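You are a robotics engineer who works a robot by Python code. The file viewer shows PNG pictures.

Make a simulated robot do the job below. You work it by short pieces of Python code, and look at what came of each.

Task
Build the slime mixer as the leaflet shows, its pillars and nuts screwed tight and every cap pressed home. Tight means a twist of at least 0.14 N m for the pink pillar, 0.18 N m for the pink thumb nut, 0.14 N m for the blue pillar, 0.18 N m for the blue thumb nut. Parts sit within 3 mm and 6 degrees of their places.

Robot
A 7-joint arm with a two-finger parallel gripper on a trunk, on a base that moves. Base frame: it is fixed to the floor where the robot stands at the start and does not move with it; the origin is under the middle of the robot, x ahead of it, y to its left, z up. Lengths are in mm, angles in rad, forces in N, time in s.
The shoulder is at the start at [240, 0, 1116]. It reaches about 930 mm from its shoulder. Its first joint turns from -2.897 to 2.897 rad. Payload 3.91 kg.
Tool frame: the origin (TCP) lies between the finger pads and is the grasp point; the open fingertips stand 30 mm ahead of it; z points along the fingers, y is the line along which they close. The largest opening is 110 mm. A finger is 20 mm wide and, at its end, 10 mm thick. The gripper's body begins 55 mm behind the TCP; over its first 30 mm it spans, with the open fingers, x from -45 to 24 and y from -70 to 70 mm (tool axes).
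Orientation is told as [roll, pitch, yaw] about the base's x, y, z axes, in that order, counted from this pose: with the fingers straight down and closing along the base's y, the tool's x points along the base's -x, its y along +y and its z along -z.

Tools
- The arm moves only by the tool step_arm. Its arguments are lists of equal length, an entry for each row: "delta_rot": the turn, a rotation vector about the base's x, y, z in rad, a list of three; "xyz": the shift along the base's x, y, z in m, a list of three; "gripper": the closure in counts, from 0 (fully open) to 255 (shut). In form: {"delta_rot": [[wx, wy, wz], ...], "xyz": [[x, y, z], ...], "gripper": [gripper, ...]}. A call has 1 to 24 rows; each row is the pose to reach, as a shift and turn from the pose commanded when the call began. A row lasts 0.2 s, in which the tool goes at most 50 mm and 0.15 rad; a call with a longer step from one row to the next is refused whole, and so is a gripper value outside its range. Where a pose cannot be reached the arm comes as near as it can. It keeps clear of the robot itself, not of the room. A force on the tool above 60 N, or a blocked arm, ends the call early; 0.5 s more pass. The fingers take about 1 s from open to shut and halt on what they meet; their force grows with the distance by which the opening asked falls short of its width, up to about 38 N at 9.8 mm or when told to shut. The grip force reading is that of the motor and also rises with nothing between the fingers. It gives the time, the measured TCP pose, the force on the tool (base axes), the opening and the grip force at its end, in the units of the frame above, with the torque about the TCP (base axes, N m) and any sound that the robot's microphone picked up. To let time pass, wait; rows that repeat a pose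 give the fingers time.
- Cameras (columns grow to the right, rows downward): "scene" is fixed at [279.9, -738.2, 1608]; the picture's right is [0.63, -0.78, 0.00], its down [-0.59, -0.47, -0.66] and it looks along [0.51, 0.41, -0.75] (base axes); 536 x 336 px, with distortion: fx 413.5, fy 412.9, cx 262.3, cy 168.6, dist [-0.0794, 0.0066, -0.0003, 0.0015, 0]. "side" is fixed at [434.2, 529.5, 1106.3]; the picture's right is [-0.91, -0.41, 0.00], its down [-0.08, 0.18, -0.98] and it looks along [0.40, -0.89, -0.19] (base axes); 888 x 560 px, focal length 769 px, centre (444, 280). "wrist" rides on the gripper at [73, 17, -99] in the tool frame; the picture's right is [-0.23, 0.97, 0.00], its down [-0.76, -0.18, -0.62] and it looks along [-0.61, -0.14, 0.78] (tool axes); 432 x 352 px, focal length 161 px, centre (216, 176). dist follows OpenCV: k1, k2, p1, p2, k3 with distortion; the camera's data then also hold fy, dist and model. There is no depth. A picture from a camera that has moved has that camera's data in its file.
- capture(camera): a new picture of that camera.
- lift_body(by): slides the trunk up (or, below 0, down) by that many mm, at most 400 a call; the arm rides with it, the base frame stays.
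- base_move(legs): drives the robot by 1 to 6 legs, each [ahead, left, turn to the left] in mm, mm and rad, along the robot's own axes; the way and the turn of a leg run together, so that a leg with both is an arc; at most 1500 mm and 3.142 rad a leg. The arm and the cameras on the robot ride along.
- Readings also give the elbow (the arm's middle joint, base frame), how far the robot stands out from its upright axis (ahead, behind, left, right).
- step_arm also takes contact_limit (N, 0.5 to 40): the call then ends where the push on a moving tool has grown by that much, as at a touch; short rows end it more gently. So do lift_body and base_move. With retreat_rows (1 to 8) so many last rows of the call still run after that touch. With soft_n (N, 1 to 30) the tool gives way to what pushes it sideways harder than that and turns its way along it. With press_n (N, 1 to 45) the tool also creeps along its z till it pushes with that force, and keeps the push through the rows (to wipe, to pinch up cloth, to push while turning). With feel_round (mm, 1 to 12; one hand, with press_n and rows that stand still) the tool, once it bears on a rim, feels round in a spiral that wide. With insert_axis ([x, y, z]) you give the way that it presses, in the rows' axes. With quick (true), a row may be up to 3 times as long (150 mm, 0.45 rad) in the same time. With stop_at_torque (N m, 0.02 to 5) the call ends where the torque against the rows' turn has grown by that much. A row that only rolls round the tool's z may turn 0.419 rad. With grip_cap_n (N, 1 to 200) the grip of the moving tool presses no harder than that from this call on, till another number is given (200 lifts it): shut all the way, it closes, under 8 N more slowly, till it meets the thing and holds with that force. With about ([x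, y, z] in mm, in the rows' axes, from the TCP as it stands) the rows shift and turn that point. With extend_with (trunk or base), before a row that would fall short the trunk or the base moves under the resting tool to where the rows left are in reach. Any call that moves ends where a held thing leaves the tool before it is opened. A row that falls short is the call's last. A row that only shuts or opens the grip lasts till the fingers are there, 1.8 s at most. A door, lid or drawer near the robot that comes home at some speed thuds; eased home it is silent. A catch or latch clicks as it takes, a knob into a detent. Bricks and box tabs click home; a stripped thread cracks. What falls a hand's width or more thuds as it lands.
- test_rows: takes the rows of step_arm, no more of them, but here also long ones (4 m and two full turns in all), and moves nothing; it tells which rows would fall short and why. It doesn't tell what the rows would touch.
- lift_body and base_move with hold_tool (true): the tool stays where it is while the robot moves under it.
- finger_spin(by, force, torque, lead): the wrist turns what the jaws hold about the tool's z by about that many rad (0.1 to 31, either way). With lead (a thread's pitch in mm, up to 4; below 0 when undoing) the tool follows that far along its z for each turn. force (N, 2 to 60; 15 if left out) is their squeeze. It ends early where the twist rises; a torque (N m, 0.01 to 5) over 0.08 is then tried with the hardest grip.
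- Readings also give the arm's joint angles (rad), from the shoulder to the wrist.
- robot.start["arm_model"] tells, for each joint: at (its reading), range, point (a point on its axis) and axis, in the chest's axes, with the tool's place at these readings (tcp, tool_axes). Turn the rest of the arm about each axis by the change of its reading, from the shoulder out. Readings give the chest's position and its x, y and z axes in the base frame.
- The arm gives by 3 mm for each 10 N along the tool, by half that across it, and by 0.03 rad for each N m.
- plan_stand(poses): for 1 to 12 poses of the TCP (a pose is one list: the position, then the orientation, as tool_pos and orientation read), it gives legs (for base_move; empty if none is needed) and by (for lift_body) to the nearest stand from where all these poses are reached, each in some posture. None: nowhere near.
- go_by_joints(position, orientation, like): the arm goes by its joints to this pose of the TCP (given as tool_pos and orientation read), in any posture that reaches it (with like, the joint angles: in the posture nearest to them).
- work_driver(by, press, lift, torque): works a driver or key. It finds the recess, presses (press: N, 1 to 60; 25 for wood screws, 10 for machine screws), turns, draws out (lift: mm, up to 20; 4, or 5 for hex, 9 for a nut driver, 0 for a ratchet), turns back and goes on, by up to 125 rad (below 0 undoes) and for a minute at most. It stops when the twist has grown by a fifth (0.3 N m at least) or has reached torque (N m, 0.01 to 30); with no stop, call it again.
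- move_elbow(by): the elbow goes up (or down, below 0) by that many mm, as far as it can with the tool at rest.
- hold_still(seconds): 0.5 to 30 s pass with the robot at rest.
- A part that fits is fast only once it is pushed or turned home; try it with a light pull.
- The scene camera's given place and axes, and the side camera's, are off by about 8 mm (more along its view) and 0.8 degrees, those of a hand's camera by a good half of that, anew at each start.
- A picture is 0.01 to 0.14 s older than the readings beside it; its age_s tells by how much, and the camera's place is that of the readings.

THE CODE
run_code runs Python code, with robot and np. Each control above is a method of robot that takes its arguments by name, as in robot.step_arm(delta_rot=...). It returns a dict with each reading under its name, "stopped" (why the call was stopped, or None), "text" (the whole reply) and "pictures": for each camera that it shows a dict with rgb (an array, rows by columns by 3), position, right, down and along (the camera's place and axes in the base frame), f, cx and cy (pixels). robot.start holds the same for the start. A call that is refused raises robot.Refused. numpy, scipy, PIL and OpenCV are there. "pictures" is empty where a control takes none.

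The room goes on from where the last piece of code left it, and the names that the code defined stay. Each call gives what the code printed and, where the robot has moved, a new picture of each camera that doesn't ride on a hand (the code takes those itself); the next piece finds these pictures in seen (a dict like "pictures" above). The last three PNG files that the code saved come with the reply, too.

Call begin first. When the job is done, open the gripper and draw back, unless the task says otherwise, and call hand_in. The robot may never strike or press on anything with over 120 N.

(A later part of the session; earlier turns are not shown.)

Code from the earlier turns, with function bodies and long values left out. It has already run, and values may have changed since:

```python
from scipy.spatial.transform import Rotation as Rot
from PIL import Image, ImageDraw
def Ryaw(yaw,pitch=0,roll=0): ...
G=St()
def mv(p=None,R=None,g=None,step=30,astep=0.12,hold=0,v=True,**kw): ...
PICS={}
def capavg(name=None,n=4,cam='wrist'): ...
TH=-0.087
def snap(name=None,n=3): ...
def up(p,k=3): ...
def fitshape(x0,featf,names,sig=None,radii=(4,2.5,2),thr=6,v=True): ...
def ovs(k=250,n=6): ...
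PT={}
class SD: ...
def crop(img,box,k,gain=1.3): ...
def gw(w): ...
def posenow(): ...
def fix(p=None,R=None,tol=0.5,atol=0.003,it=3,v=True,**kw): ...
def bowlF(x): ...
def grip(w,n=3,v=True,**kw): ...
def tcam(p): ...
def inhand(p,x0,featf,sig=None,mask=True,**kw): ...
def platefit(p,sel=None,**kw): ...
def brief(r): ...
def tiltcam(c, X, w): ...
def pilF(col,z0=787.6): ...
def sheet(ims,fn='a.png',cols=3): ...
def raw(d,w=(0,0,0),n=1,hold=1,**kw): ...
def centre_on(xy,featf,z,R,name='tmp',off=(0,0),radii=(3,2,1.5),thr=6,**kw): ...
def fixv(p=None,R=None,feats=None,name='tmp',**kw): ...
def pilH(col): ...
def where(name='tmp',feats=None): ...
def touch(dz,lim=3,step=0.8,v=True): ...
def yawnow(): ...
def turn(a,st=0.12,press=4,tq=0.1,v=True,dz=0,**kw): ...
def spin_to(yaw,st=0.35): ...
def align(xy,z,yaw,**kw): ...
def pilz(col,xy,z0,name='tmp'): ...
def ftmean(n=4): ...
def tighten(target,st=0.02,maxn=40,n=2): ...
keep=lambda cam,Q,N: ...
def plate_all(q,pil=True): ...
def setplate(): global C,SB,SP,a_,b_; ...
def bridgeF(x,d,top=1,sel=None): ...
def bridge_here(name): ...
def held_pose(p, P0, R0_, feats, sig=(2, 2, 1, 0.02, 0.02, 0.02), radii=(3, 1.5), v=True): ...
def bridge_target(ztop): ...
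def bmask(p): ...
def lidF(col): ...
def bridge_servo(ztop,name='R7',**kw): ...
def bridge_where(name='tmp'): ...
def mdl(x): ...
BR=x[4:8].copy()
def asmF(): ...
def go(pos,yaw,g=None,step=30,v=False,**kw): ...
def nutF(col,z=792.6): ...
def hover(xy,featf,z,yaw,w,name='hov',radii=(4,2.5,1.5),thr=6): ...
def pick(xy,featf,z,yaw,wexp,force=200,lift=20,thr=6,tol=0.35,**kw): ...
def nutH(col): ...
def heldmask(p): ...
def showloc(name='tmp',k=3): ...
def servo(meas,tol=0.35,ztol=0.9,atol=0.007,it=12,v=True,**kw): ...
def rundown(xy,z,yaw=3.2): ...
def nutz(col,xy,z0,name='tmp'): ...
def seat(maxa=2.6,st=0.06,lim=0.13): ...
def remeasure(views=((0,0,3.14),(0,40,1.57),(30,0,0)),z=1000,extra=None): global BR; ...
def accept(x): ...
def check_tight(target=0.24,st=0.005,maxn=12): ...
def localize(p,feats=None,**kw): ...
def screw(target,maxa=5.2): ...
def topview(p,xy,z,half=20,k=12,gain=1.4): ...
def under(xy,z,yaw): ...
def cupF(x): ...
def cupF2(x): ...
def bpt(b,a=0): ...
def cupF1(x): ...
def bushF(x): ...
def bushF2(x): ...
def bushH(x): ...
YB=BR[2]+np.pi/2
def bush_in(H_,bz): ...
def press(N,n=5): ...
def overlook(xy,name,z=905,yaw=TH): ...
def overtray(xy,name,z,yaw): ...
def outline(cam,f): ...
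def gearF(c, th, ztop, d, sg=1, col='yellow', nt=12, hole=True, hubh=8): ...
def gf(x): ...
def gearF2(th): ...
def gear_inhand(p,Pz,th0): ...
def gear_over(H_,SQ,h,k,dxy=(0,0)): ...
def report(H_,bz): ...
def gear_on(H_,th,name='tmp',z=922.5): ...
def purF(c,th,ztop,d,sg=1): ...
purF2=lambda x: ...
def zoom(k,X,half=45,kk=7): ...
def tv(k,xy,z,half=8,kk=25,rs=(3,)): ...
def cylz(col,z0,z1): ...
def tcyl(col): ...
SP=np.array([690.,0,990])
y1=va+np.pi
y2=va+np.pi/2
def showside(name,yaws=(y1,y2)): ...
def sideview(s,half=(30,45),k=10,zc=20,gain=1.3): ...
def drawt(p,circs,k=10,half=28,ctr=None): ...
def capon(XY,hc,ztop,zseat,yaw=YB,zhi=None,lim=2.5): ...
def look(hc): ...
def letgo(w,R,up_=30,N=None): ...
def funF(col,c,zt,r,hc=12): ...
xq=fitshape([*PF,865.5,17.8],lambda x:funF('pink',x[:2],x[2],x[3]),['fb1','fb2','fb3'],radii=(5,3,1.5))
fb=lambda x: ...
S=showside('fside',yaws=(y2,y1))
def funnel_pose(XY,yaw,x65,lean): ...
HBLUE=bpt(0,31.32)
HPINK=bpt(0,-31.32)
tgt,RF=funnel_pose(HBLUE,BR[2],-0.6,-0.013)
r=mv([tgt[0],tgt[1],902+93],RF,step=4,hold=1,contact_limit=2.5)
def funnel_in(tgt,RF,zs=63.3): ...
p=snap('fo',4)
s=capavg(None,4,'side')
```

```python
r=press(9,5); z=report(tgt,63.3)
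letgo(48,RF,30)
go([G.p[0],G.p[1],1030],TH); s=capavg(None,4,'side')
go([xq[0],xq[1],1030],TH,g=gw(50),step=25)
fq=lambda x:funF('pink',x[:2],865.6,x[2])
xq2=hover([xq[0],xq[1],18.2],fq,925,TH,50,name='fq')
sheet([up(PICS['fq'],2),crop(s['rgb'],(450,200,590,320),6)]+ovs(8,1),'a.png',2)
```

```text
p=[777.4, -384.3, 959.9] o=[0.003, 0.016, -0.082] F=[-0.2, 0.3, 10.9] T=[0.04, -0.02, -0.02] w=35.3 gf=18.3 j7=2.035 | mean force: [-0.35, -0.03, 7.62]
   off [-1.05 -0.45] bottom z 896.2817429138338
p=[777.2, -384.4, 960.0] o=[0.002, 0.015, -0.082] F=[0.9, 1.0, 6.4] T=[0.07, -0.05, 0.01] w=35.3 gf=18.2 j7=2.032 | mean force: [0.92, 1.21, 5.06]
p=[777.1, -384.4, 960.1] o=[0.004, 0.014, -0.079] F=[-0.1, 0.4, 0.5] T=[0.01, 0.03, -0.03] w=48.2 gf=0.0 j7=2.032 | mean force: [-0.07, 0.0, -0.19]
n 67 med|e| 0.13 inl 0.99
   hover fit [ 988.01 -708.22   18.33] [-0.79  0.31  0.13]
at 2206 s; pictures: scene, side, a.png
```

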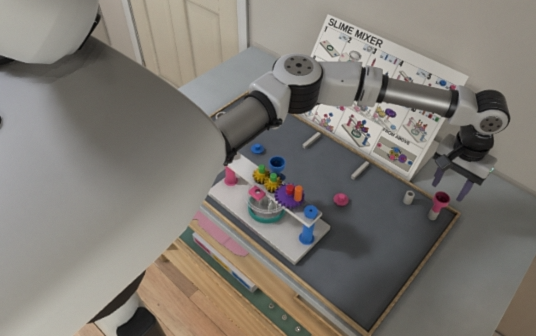

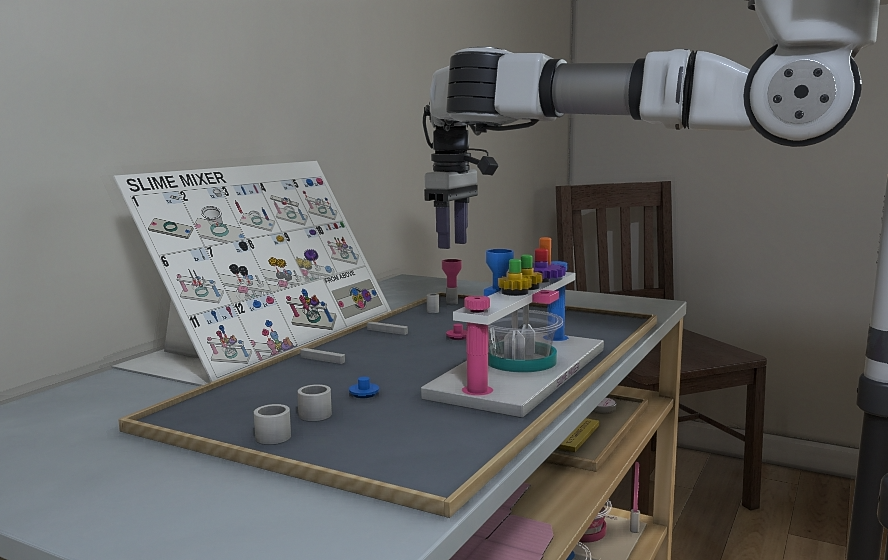

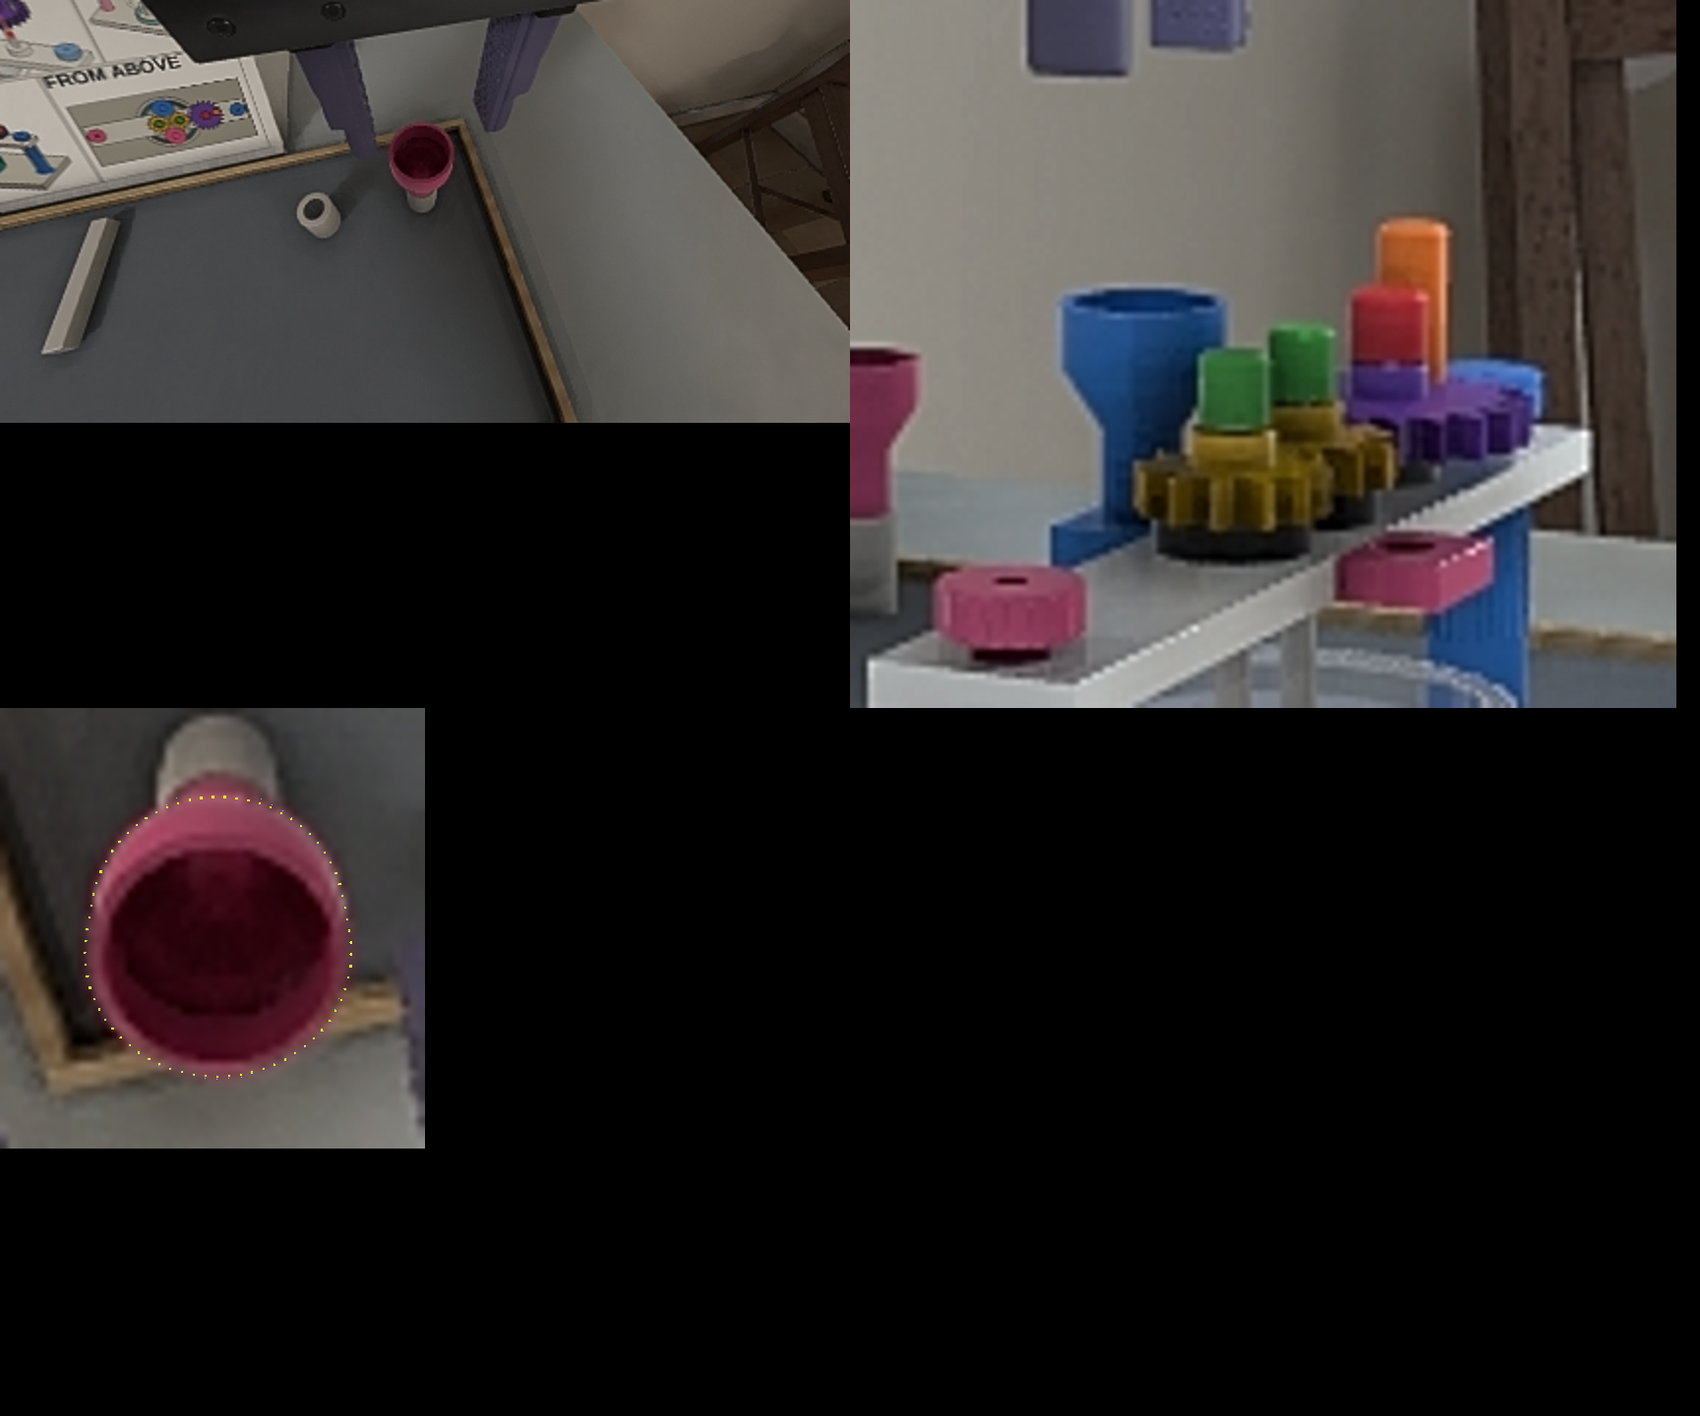

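```python
Pz=pick(xq2,fq,880.5,TH,36.4,force=20,lift=0.01); print(Pz)
r=mv(G.p+[0,0,14],step=1.5,hold=1,contact_limit=4); assert not r['stopped']
r=mv(G.p+[0,0,26],step=3,hold=1,contact_limit=4); assert not r['stopped']
mv([G.p[0]-20,G.p[1],1085],step=20,v=False)
go([850,-300,1085],0.4); go([SP[0],SP[1],1085],y2)
S=showside('fside2',yaws=(y2,y1)); 
sheet([Image.fromarray(sideview(s,half=(30,55),k=12,zc=52)) for s in S],'a.png',2)
```

```text
servo 5 e [-0.18 -0.44  0.39] w [2.31 2.29 2.75]
   part at [ 988.71 -707.89   18.3 ] edges 74
p=[988.8, -707.5, 880.1] o=[-0.003, -0.001, -0.089] F=[-0.5, 0.6, 0.3] T=[0.0, 0.01, -0.01] w=35.3 gf=17.7 j7=2.103 | mean force: [-0.06, -0.03, -0.11]
880.1089776201256
p=[989.8, -707.8, 894.8] o=[-0.003, -0.003, -0.089] F=[0.4, 0.4, 0.7] T=[0.01, 0.01, -0.01] w=35.3 gf=17.8 j7=2.101  err [1.09 0.09 0.29]
p=[988.3, -706.8, 919.2] o=[-0.003, -0.001, -0.089] F=[0.5, 0.0, -0.1] T=[0.02, 0.01, 0.0] w=35.3 gf=18.3 j7=2.1  err [-0.41  1.09 -1.31]
right in tool axes [1. 0. 0.] elev 13.449165417654935
right in tool axes [ 0.  1. -0.] elev 13.35285832910231
at 2234 s; pictures: scene, side, a.png
```

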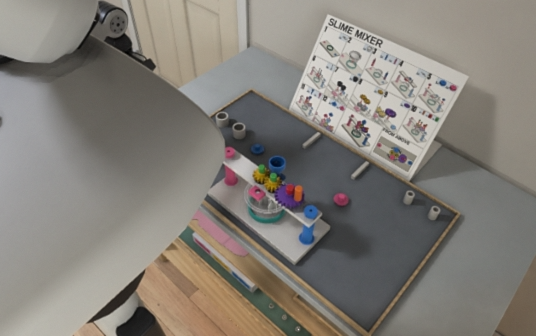

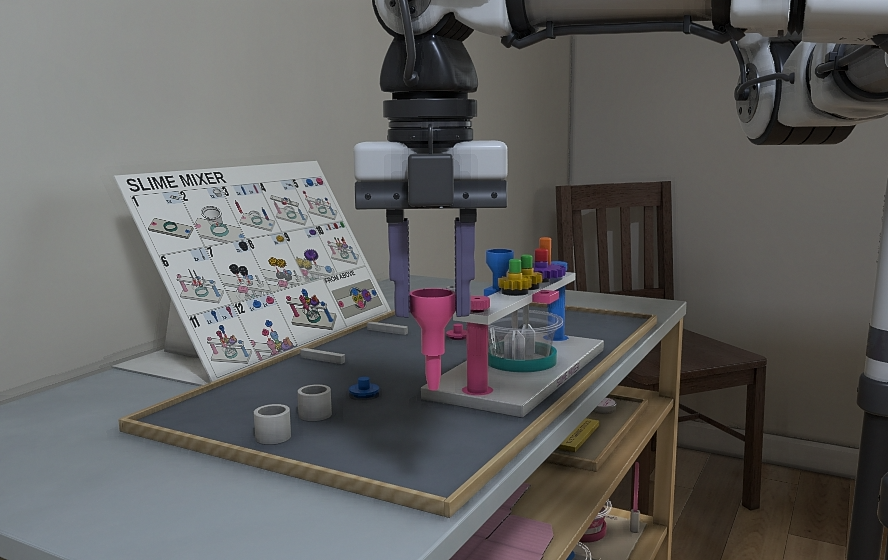

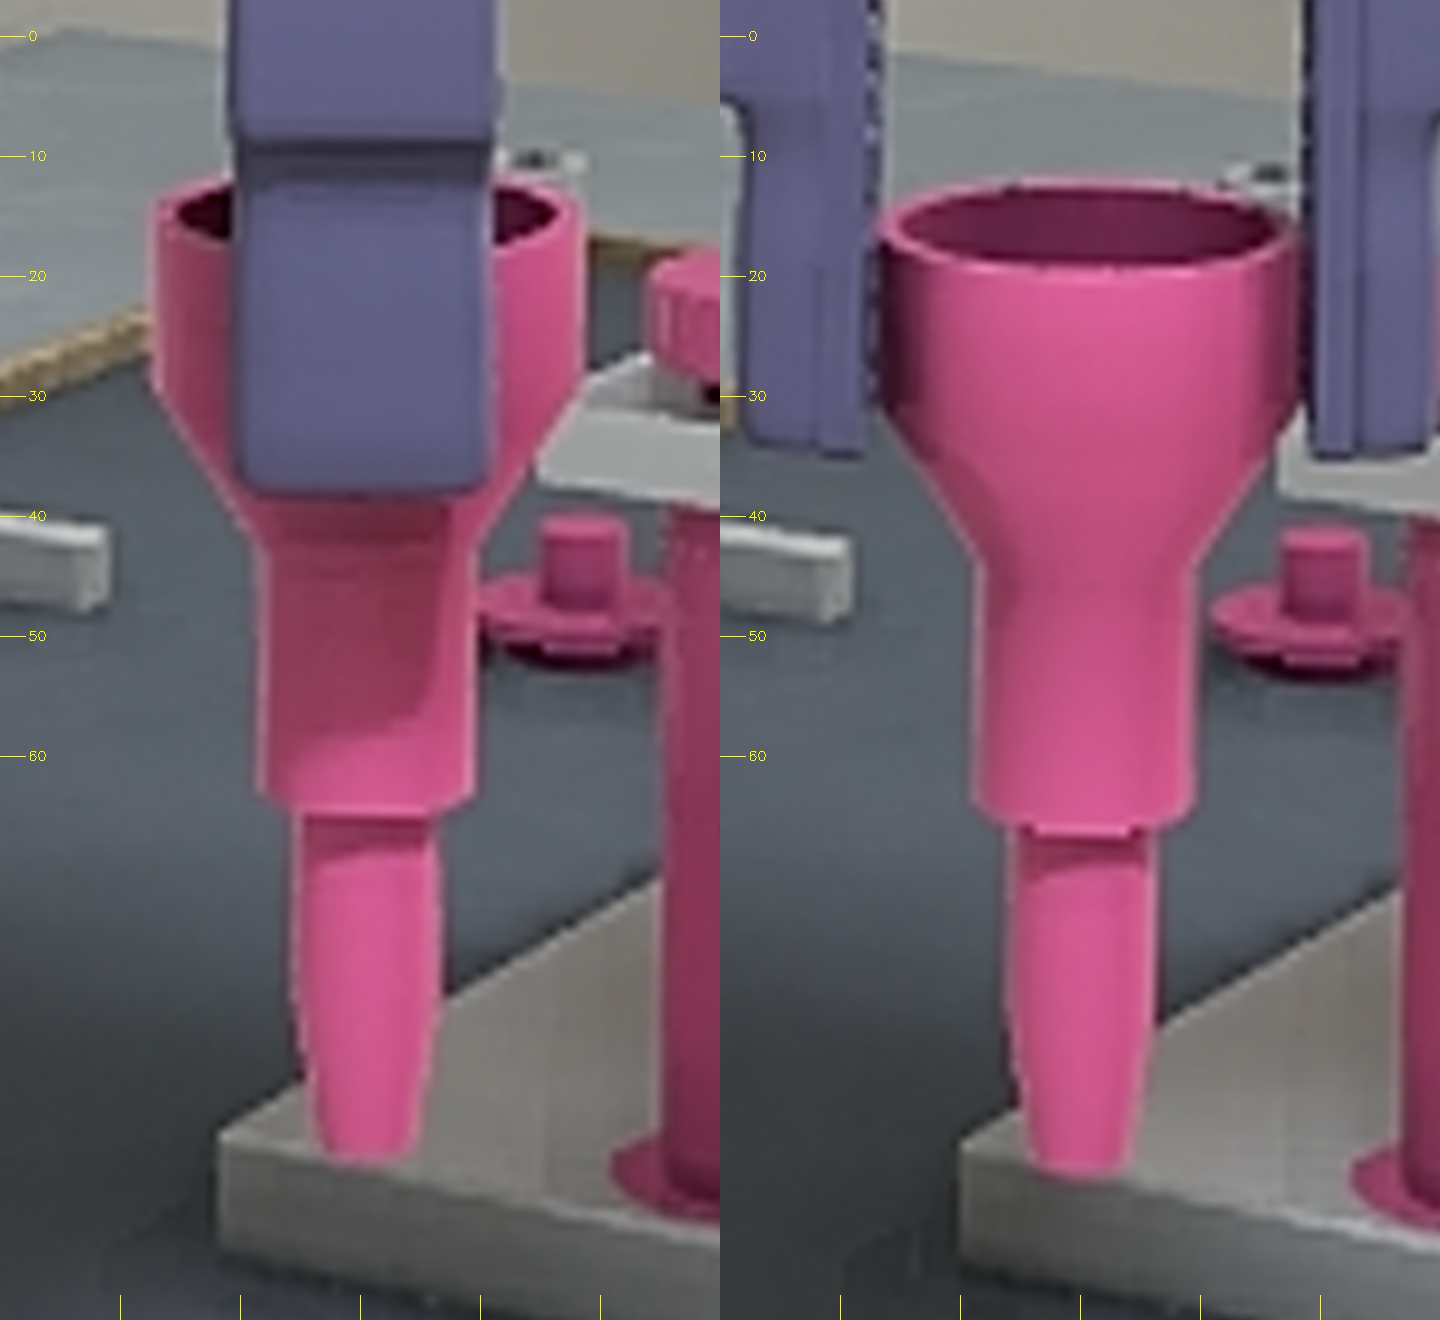

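```python
yP=BR[2]+np.pi
tgt,RF=funnel_pose(HPINK,yP,0.45,0.004)
G.held=[(0,0,14.5,18.5),(0,0,28,18.5),(0.4,0,63,9),(0.5,0,92.5,4.5)]
go([SP[0],SP[1],1075],y1); r=go([tgt[0],tgt[1],1075],yP,step=25); print(brief(r))
mv([tgt[0],tgt[1],1045],RF,step=8,hold=1,contact_limit=3,v=False); fixv([tgt[0],tgt[1],1045],RF,tol=0.8,contact_limit=3)
r=mv([tgt[0],tgt[1],902+92.5],RF,step=4,hold=1,contact_limit=2.5); assert not r['stopped']
fixv([tgt[0],tgt[1],899+92.5],RF,tol=0.3,contact_limit=3); report(tgt,92.5)
p=snap('fo',4); localize(p)
s=capavg(None,4,'side')
sheet([up(p,2),crop(s['rgb'],(460,200,600,320),6)]+ovs(3,1),'a.png',2)
```

```text
axis [-0.  0. -1.]
p=[716.3, -378.7, 1075.0] o=[-0.001, -0.001, 3.05] F=[0.3, -0.8, 0.0] T=[0.0, 0.04, -0.01] w=35.3 gf=18.1 j7=-1.08
   servo 0 e [-0.43 -0.54 -0.07] w [-1.75  2.28 10.22]
p=[714.9, -376.2, 994.4] o=[-0.001, -0.001, 3.05] F=[0.3, 0.1, 0.2] T=[-0.04, -0.01, 0.02] w=35.3 gf=18.0 j7=-1.129  err [-0.93  1.59 -0.1 ]
   servo 4 e [-0.36  0.03 -0.82] w [-1.28  2.91  8.67]
   off [ 0.38 -0.03] bottom z 899.8377984347028
n 249 med|e| 0.19 inl 0.88
  loc [-1.1   0.66  0.01  0.63  1.18 -1.14]
at 2246 s; pictures: scene, side, a.png
```

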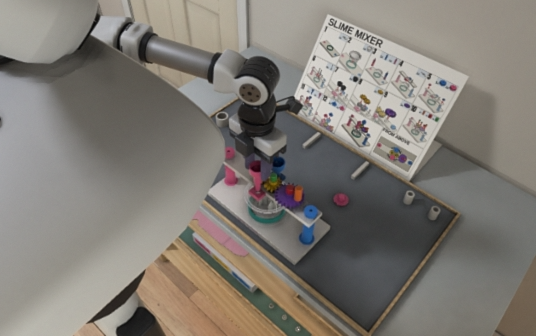

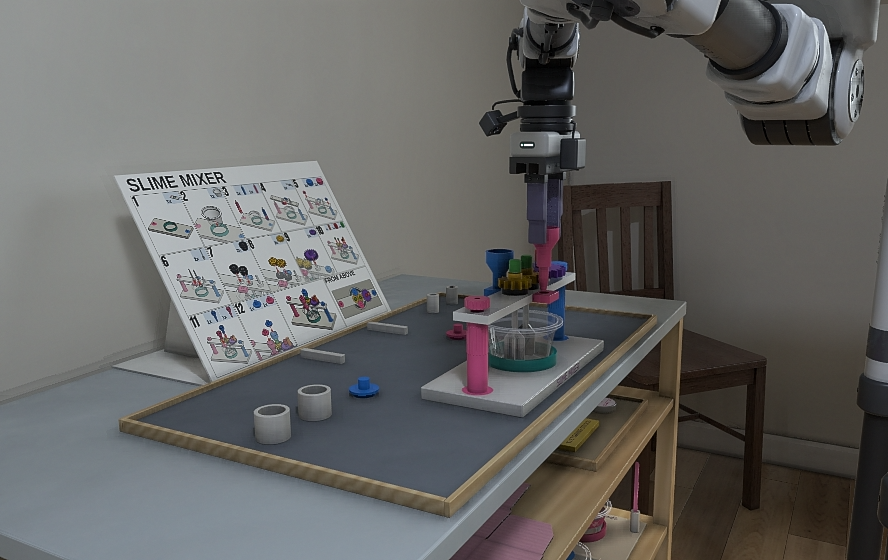

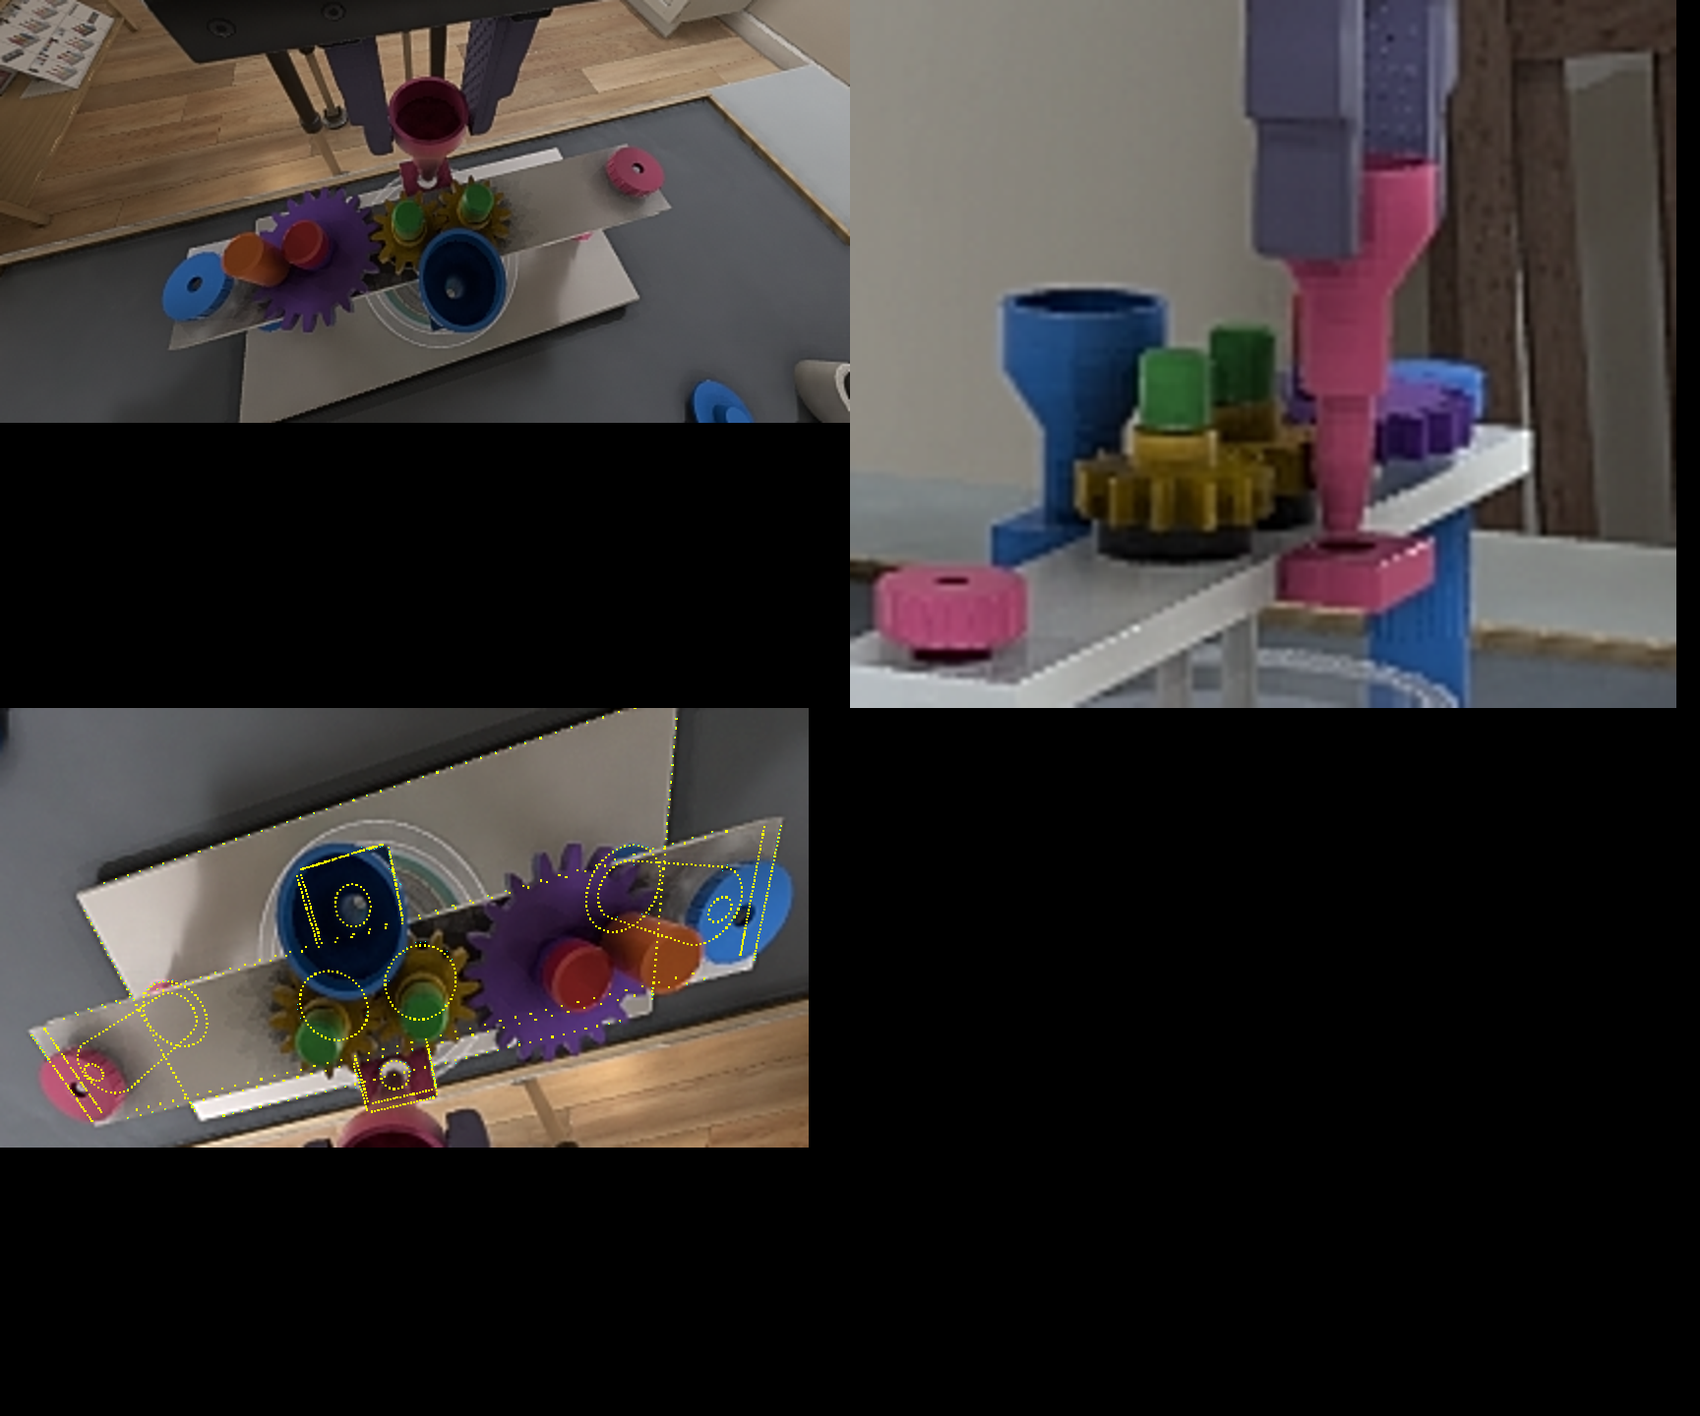

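```python
tgt=tgt+[-0.4,0]
z=funnel_in(tgt,RF,62.5)
p=snap('fo',4); s=capavg(None,4,'side')
sheet([up(p,2),crop(s['rgb'],(460,200,600,340),6)],'a.png',2)
```

```text
p=[714.7, -377.7, 980.3] o=[-0.001, -0.001, 3.05] F=[0.3, 0.0, -0.2] T=[-0.01, 0.0, 0.02] w=35.3 gf=18.4 j7=-1.143
   off [-0.08  0.13] bottom z 917.215121493063
   servo 0 e [ 0.07 -0.14 -0.  ] w [-1.8   2.36  8.64]
   off [-0.08  0.17] bottom z 917.214875452842
p=[715.3, -377.8, 958.9] o=[-0.001, -0.001, 3.05] F=[-0.1, 0.1, 0.2] T=[-0.01, 0.0, -0.02] w=35.3 gf=18.0 j7=-1.157 | stopped in row 4: the force on the tool changed by as much as was asked
   off [0.51 0.02] bottom z 896.0258871891613
at 2255 s; pictures: scene, side, a.png
```

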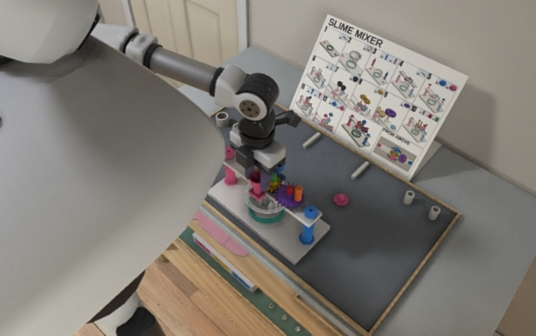

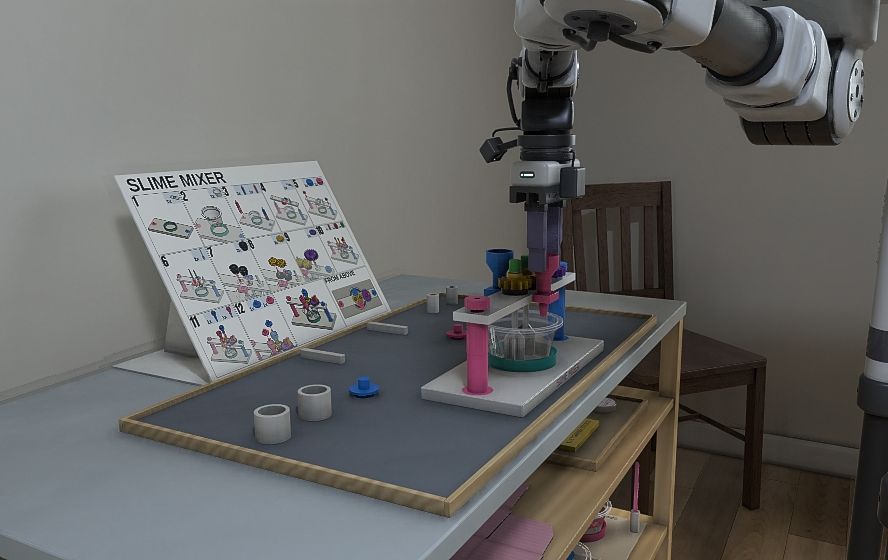

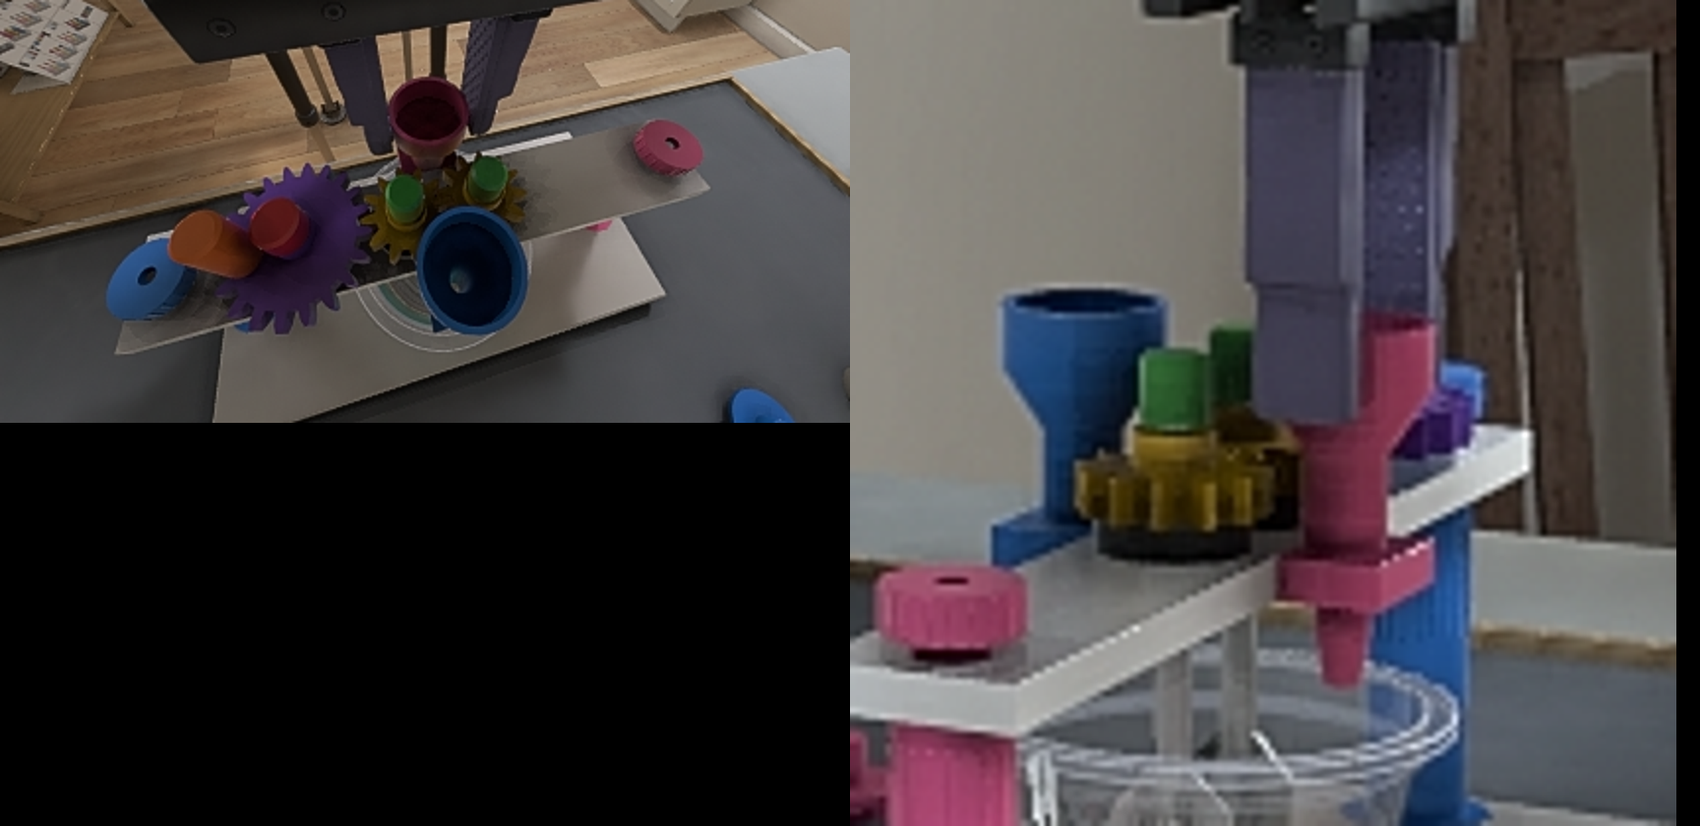

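```python
r=press(9,5); z=report(tgt,62.5)
letgo(48,RF,35)
go([G.p[0],G.p[1],1005],yP,g=gw(100)); grip(100,n=1,v=False); snap('r1',4)
go([HBLUE[0]-20,HBLUE[1],1005],YB); snap('r2',4)
go([HBLUE[0]+5,HBLUE[1],1005],TH); snap('r3',4)
ks=['r1','r2','r3']
for k in ks: localize(PICS[k])
rb=fitshape([*HBLUE,944,18.2],lambda x:funF('blue',x[:2],x[2],x[3]),ks,radii=(3,2,1.5)); print(rb,rb[:2]-HBLUE); ims=ovs(6,3)
rp=fitshape([*HPINK,944,18.2],lambda x:funF('pink',x[:2],x[2],x[3]),ks,radii=(3,2,1.5)); print(rp,rp[:2]-HPINK)
sheet(ims+ovs(6,3),'a.png',3)
```

```text
p=[715.2, -377.8, 958.8] o=[-0.001, 0.001, 3.05] F=[-0.5, 0.6, 8.7] T=[0.0, 0.03, 0.0] w=35.3 gf=18.1 j7=-1.155 | mean force: [-0.24, 0.62, 8.39]
   off [0.36 0.  ] bottom z 895.9228234351071
p=[717.2, -377.5, 959.1] o=[0.001, -0.002, 3.049] F=[-1.2, -1.9, -0.3] T=[-0.1, 0.11, -0.02] w=35.3 gf=17.9 j7=-1.15 | mean force: [-1.01, -1.3, 0.33]
p=[717.2, -377.5, 959.2] o=[0.001, -0.002, 3.049] F=[0.3, -0.1, 0.3] T=[0.0, 0.0, -0.01] w=48.7 gf=0.0 j7=-1.15 | mean force: [-0.22, -0.43, -0.29]
n 228 med|e| 0.19 inl 0.90
  loc [-0.57  0.28 -0.25  0.74  1.2  -0.57]
n 168 med|e| 0.15 inl 0.88
  loc [-0.16  0.07  0.03  0.42 -0.08 -0.77]
n 229 med|e| 0.17 inl 0.86
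  loc [ 0.38  0.07 -0.24 -0.4  -0.53  0.41]
n 201 med|e| 0.16 inl 0.97
[ 777.18 -383.79  946.32   17.9 ] [-1.26 -0.76]
n 209 med|e| 0.22 inl 0.95
[ 717.13 -377.33  945.23   18.13] [1.11 0.47]
at 2269 s; pictures: scene, side, a.png
```

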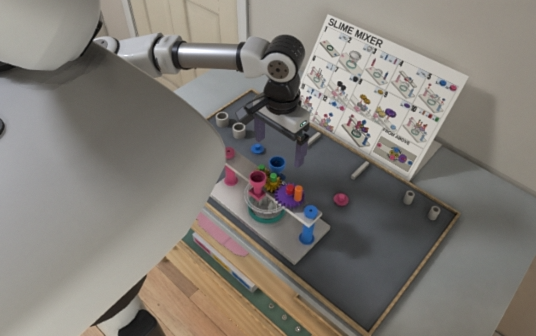

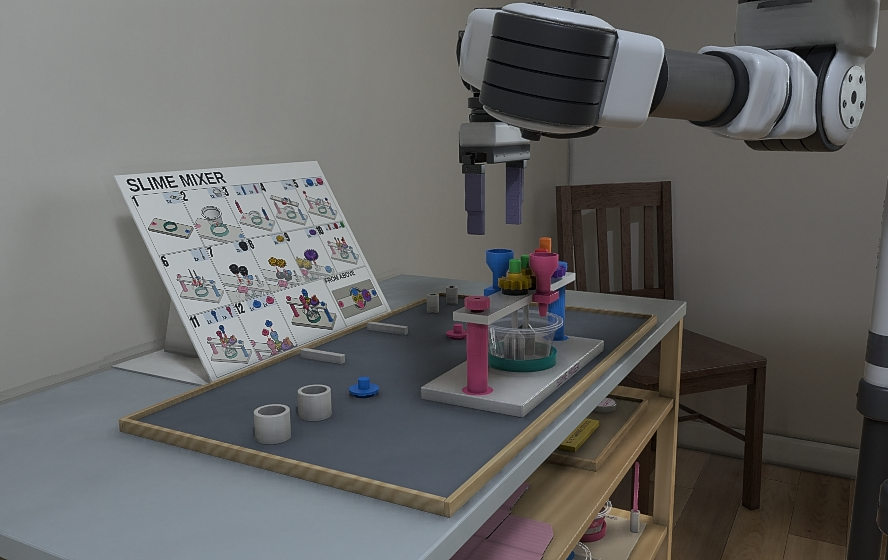

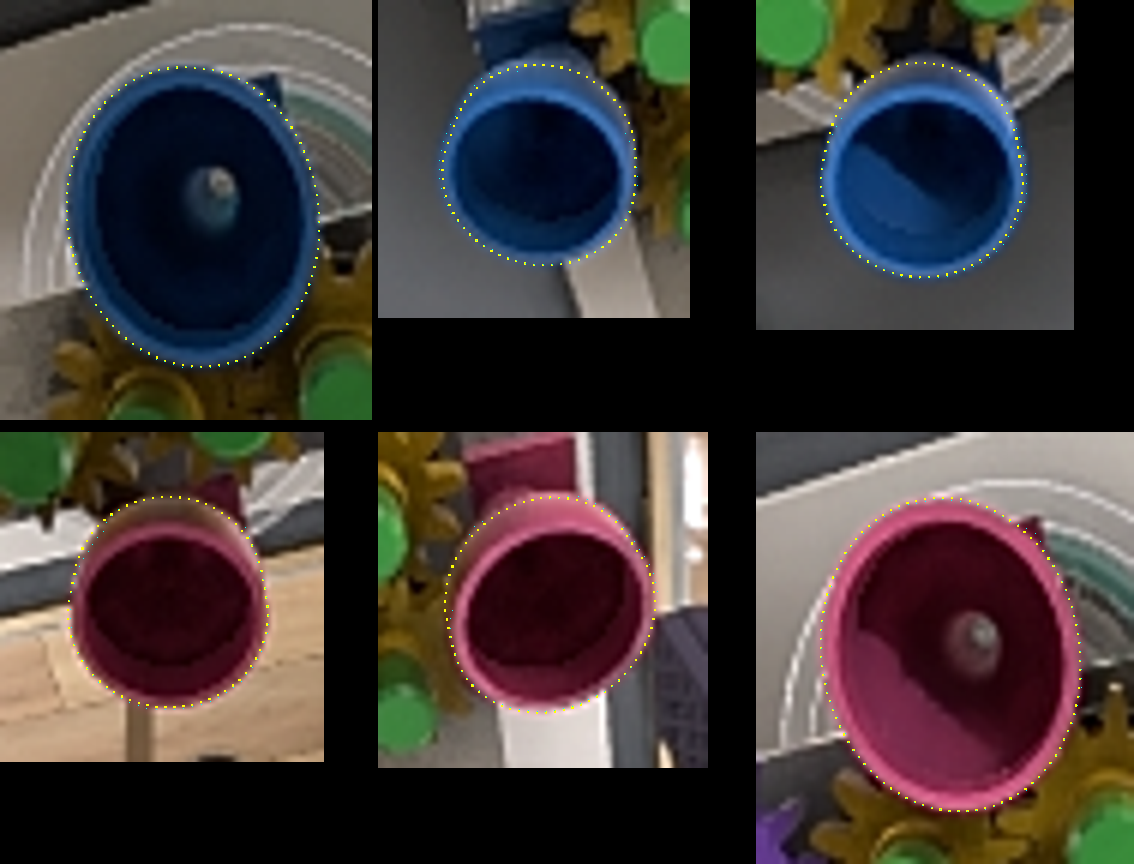

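```python
o=PT['blid']; go([G.p[0],G.p[1],1020],TH,g=gw(34)); go([o[0],o[1],1020],TH)
fl=cylz('blue',793,795.6)
xl=hover([o[0],o[1],18.05],fl,875,TH,34,name='bl'); ims=ovs(8,1)
grip(28,n=2,v=False)
Pz=pick(xl,fl,828.3,TH,15,lift=25); print(Pz)
snap('lh',4)
mv([G.p[0],G.p[1],1000],step=25,v=False); go([800,-100,1000],y2)
S=showside('lside',yaws=(y2,y1)); 
sheet([Image.fromarray(sideview(s,half=(25,20),k=16,zc=30)) for s in S]+ims+[drawt(PICS['lh'],[(0,0,Pz-793,18),(0,0,Pz-795.6,18),(0,0,Pz-806,7.5)],half=32)],'a.png',2)
```

```text
n 62 med|e| 0.06 inl 1.00
   hover fit [ 891.86 -231.79   17.83] [-1.47 -0.28 -0.22]
   servo 12 e [-0.29  0.6   0.69] w [ 3.49 -2.42 -3.51]
   part at [ 892.25 -230.59   16.98] edges 35
p=[891.7, -232.1, 830.4] o=[-0.003, 0.001, -0.084] F=[-0.1, -0.5, -0.3] T=[-0.03, -0.02, -0.04] w=12.3 gf=37.7 j7=2.602 | mean force: [0.0, 0.04, 0.17]
827.605260823778
right in tool axes [ 1.    0.01 -0.  ] elev 13.268690324039882
right in tool axes [-0.01  1.   -0.  ] elev 13.333406491773514
at 2298 s; pictures: scene, side, a.png
```

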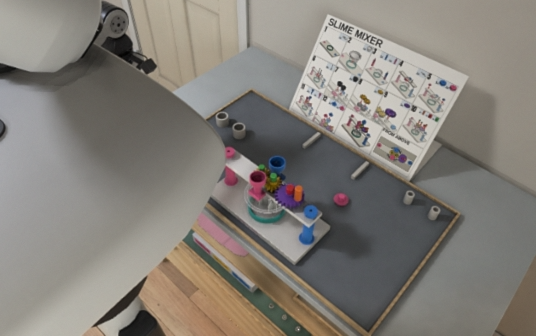

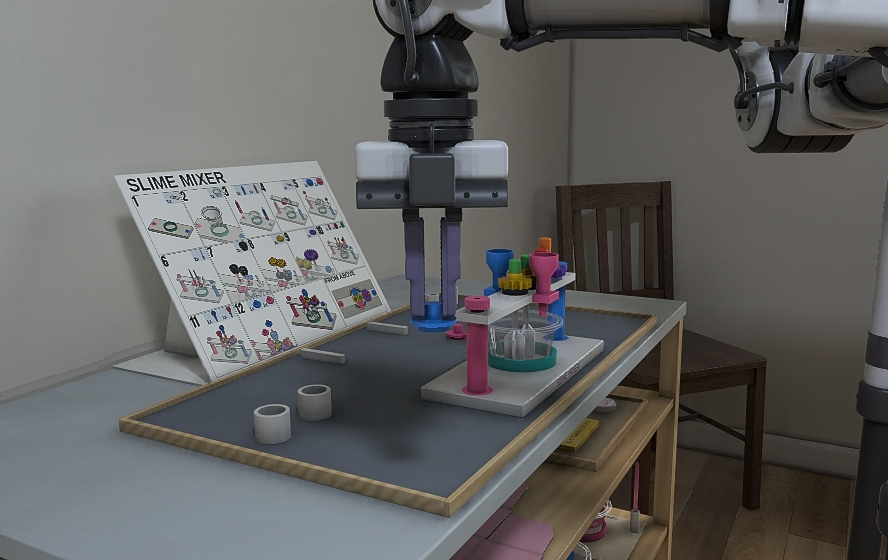

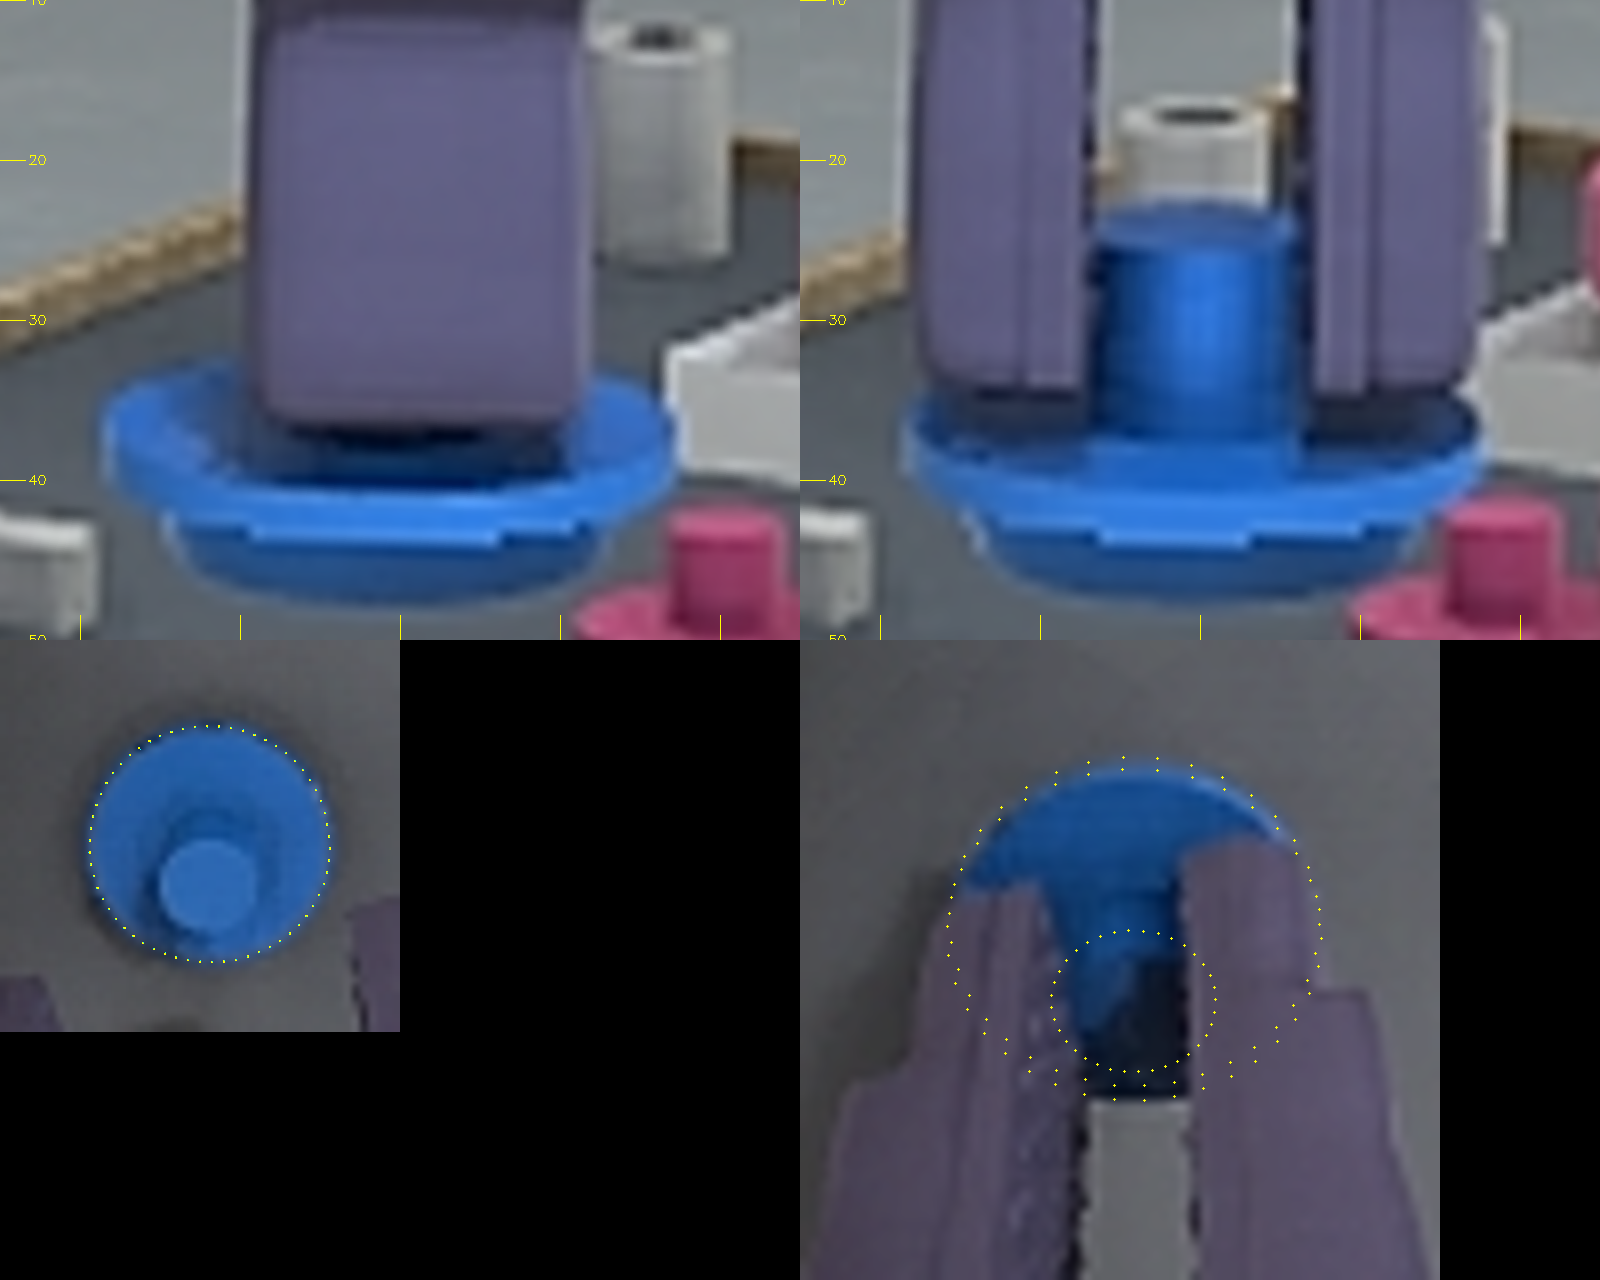

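```python
def lidon(XY,hl,yaw,zr=945.3):
    R=Ryaw(yaw); tgt=XY-(R@[hl[0],hl[1],0])[:2]; zu=hl[2]
    G.held=[(hl[0],hl[1],zu,18.5),(hl[0],hl[1],zu-3,18.5),(hl[0],hl[1],zu+5,14)]
    go([G.p[0],G.p[1],1030],yawnow()); go([tgt[0],tgt[1],1030],yaw,step=25)
    r=mv([tgt[0],tgt[1],zr+11+zu],R,step=5,hold=1,contact_limit=3,v=False); assert not r['stopped'],brief(r)
    fixv([tgt[0],tgt[1],zr+8+zu],R,tol=0.28,contact_limit=3); z=report(tgt,zu)
    s0=capavg(None,4,'side')
    r=touch(z-zr+3,lim=2.5,step=0.6); z=report(tgt,zu)
    p=snap('oc',4); s=capavg(None,4,'side')
    sheet([crop(s0['rgb'],(470,210,570,300),8),crop(s['rgb'],(470,210,570,300),8),up(p,2)],'a.png',2)
    return tgt,R
hl=[-1.8,-0.1,37.2]
tgt,RL=lidon(rb[:2],hl,BR[2])
```

```text
servo 4 e [-0.21  0.26 -0.09] w [-0.99  2.79 -7.16]
   off [ 0.21 -0.27] bottom z 953.3806574695943
p=[775.0, -384.1, 982.4] o=[0.001, -0.002, -0.077] F=[0.4, -0.1, 0.4] T=[0.0, -0.03, 0.01] w=12.5 gf=38.2 j7=2.021 | heard: snap | stopped in row 19: the force on the tool changed by as much as was asked
   off [0.28 0.34] bottom z 944.686301430408
at 2312 s; pictures: scene, side, a.png
```

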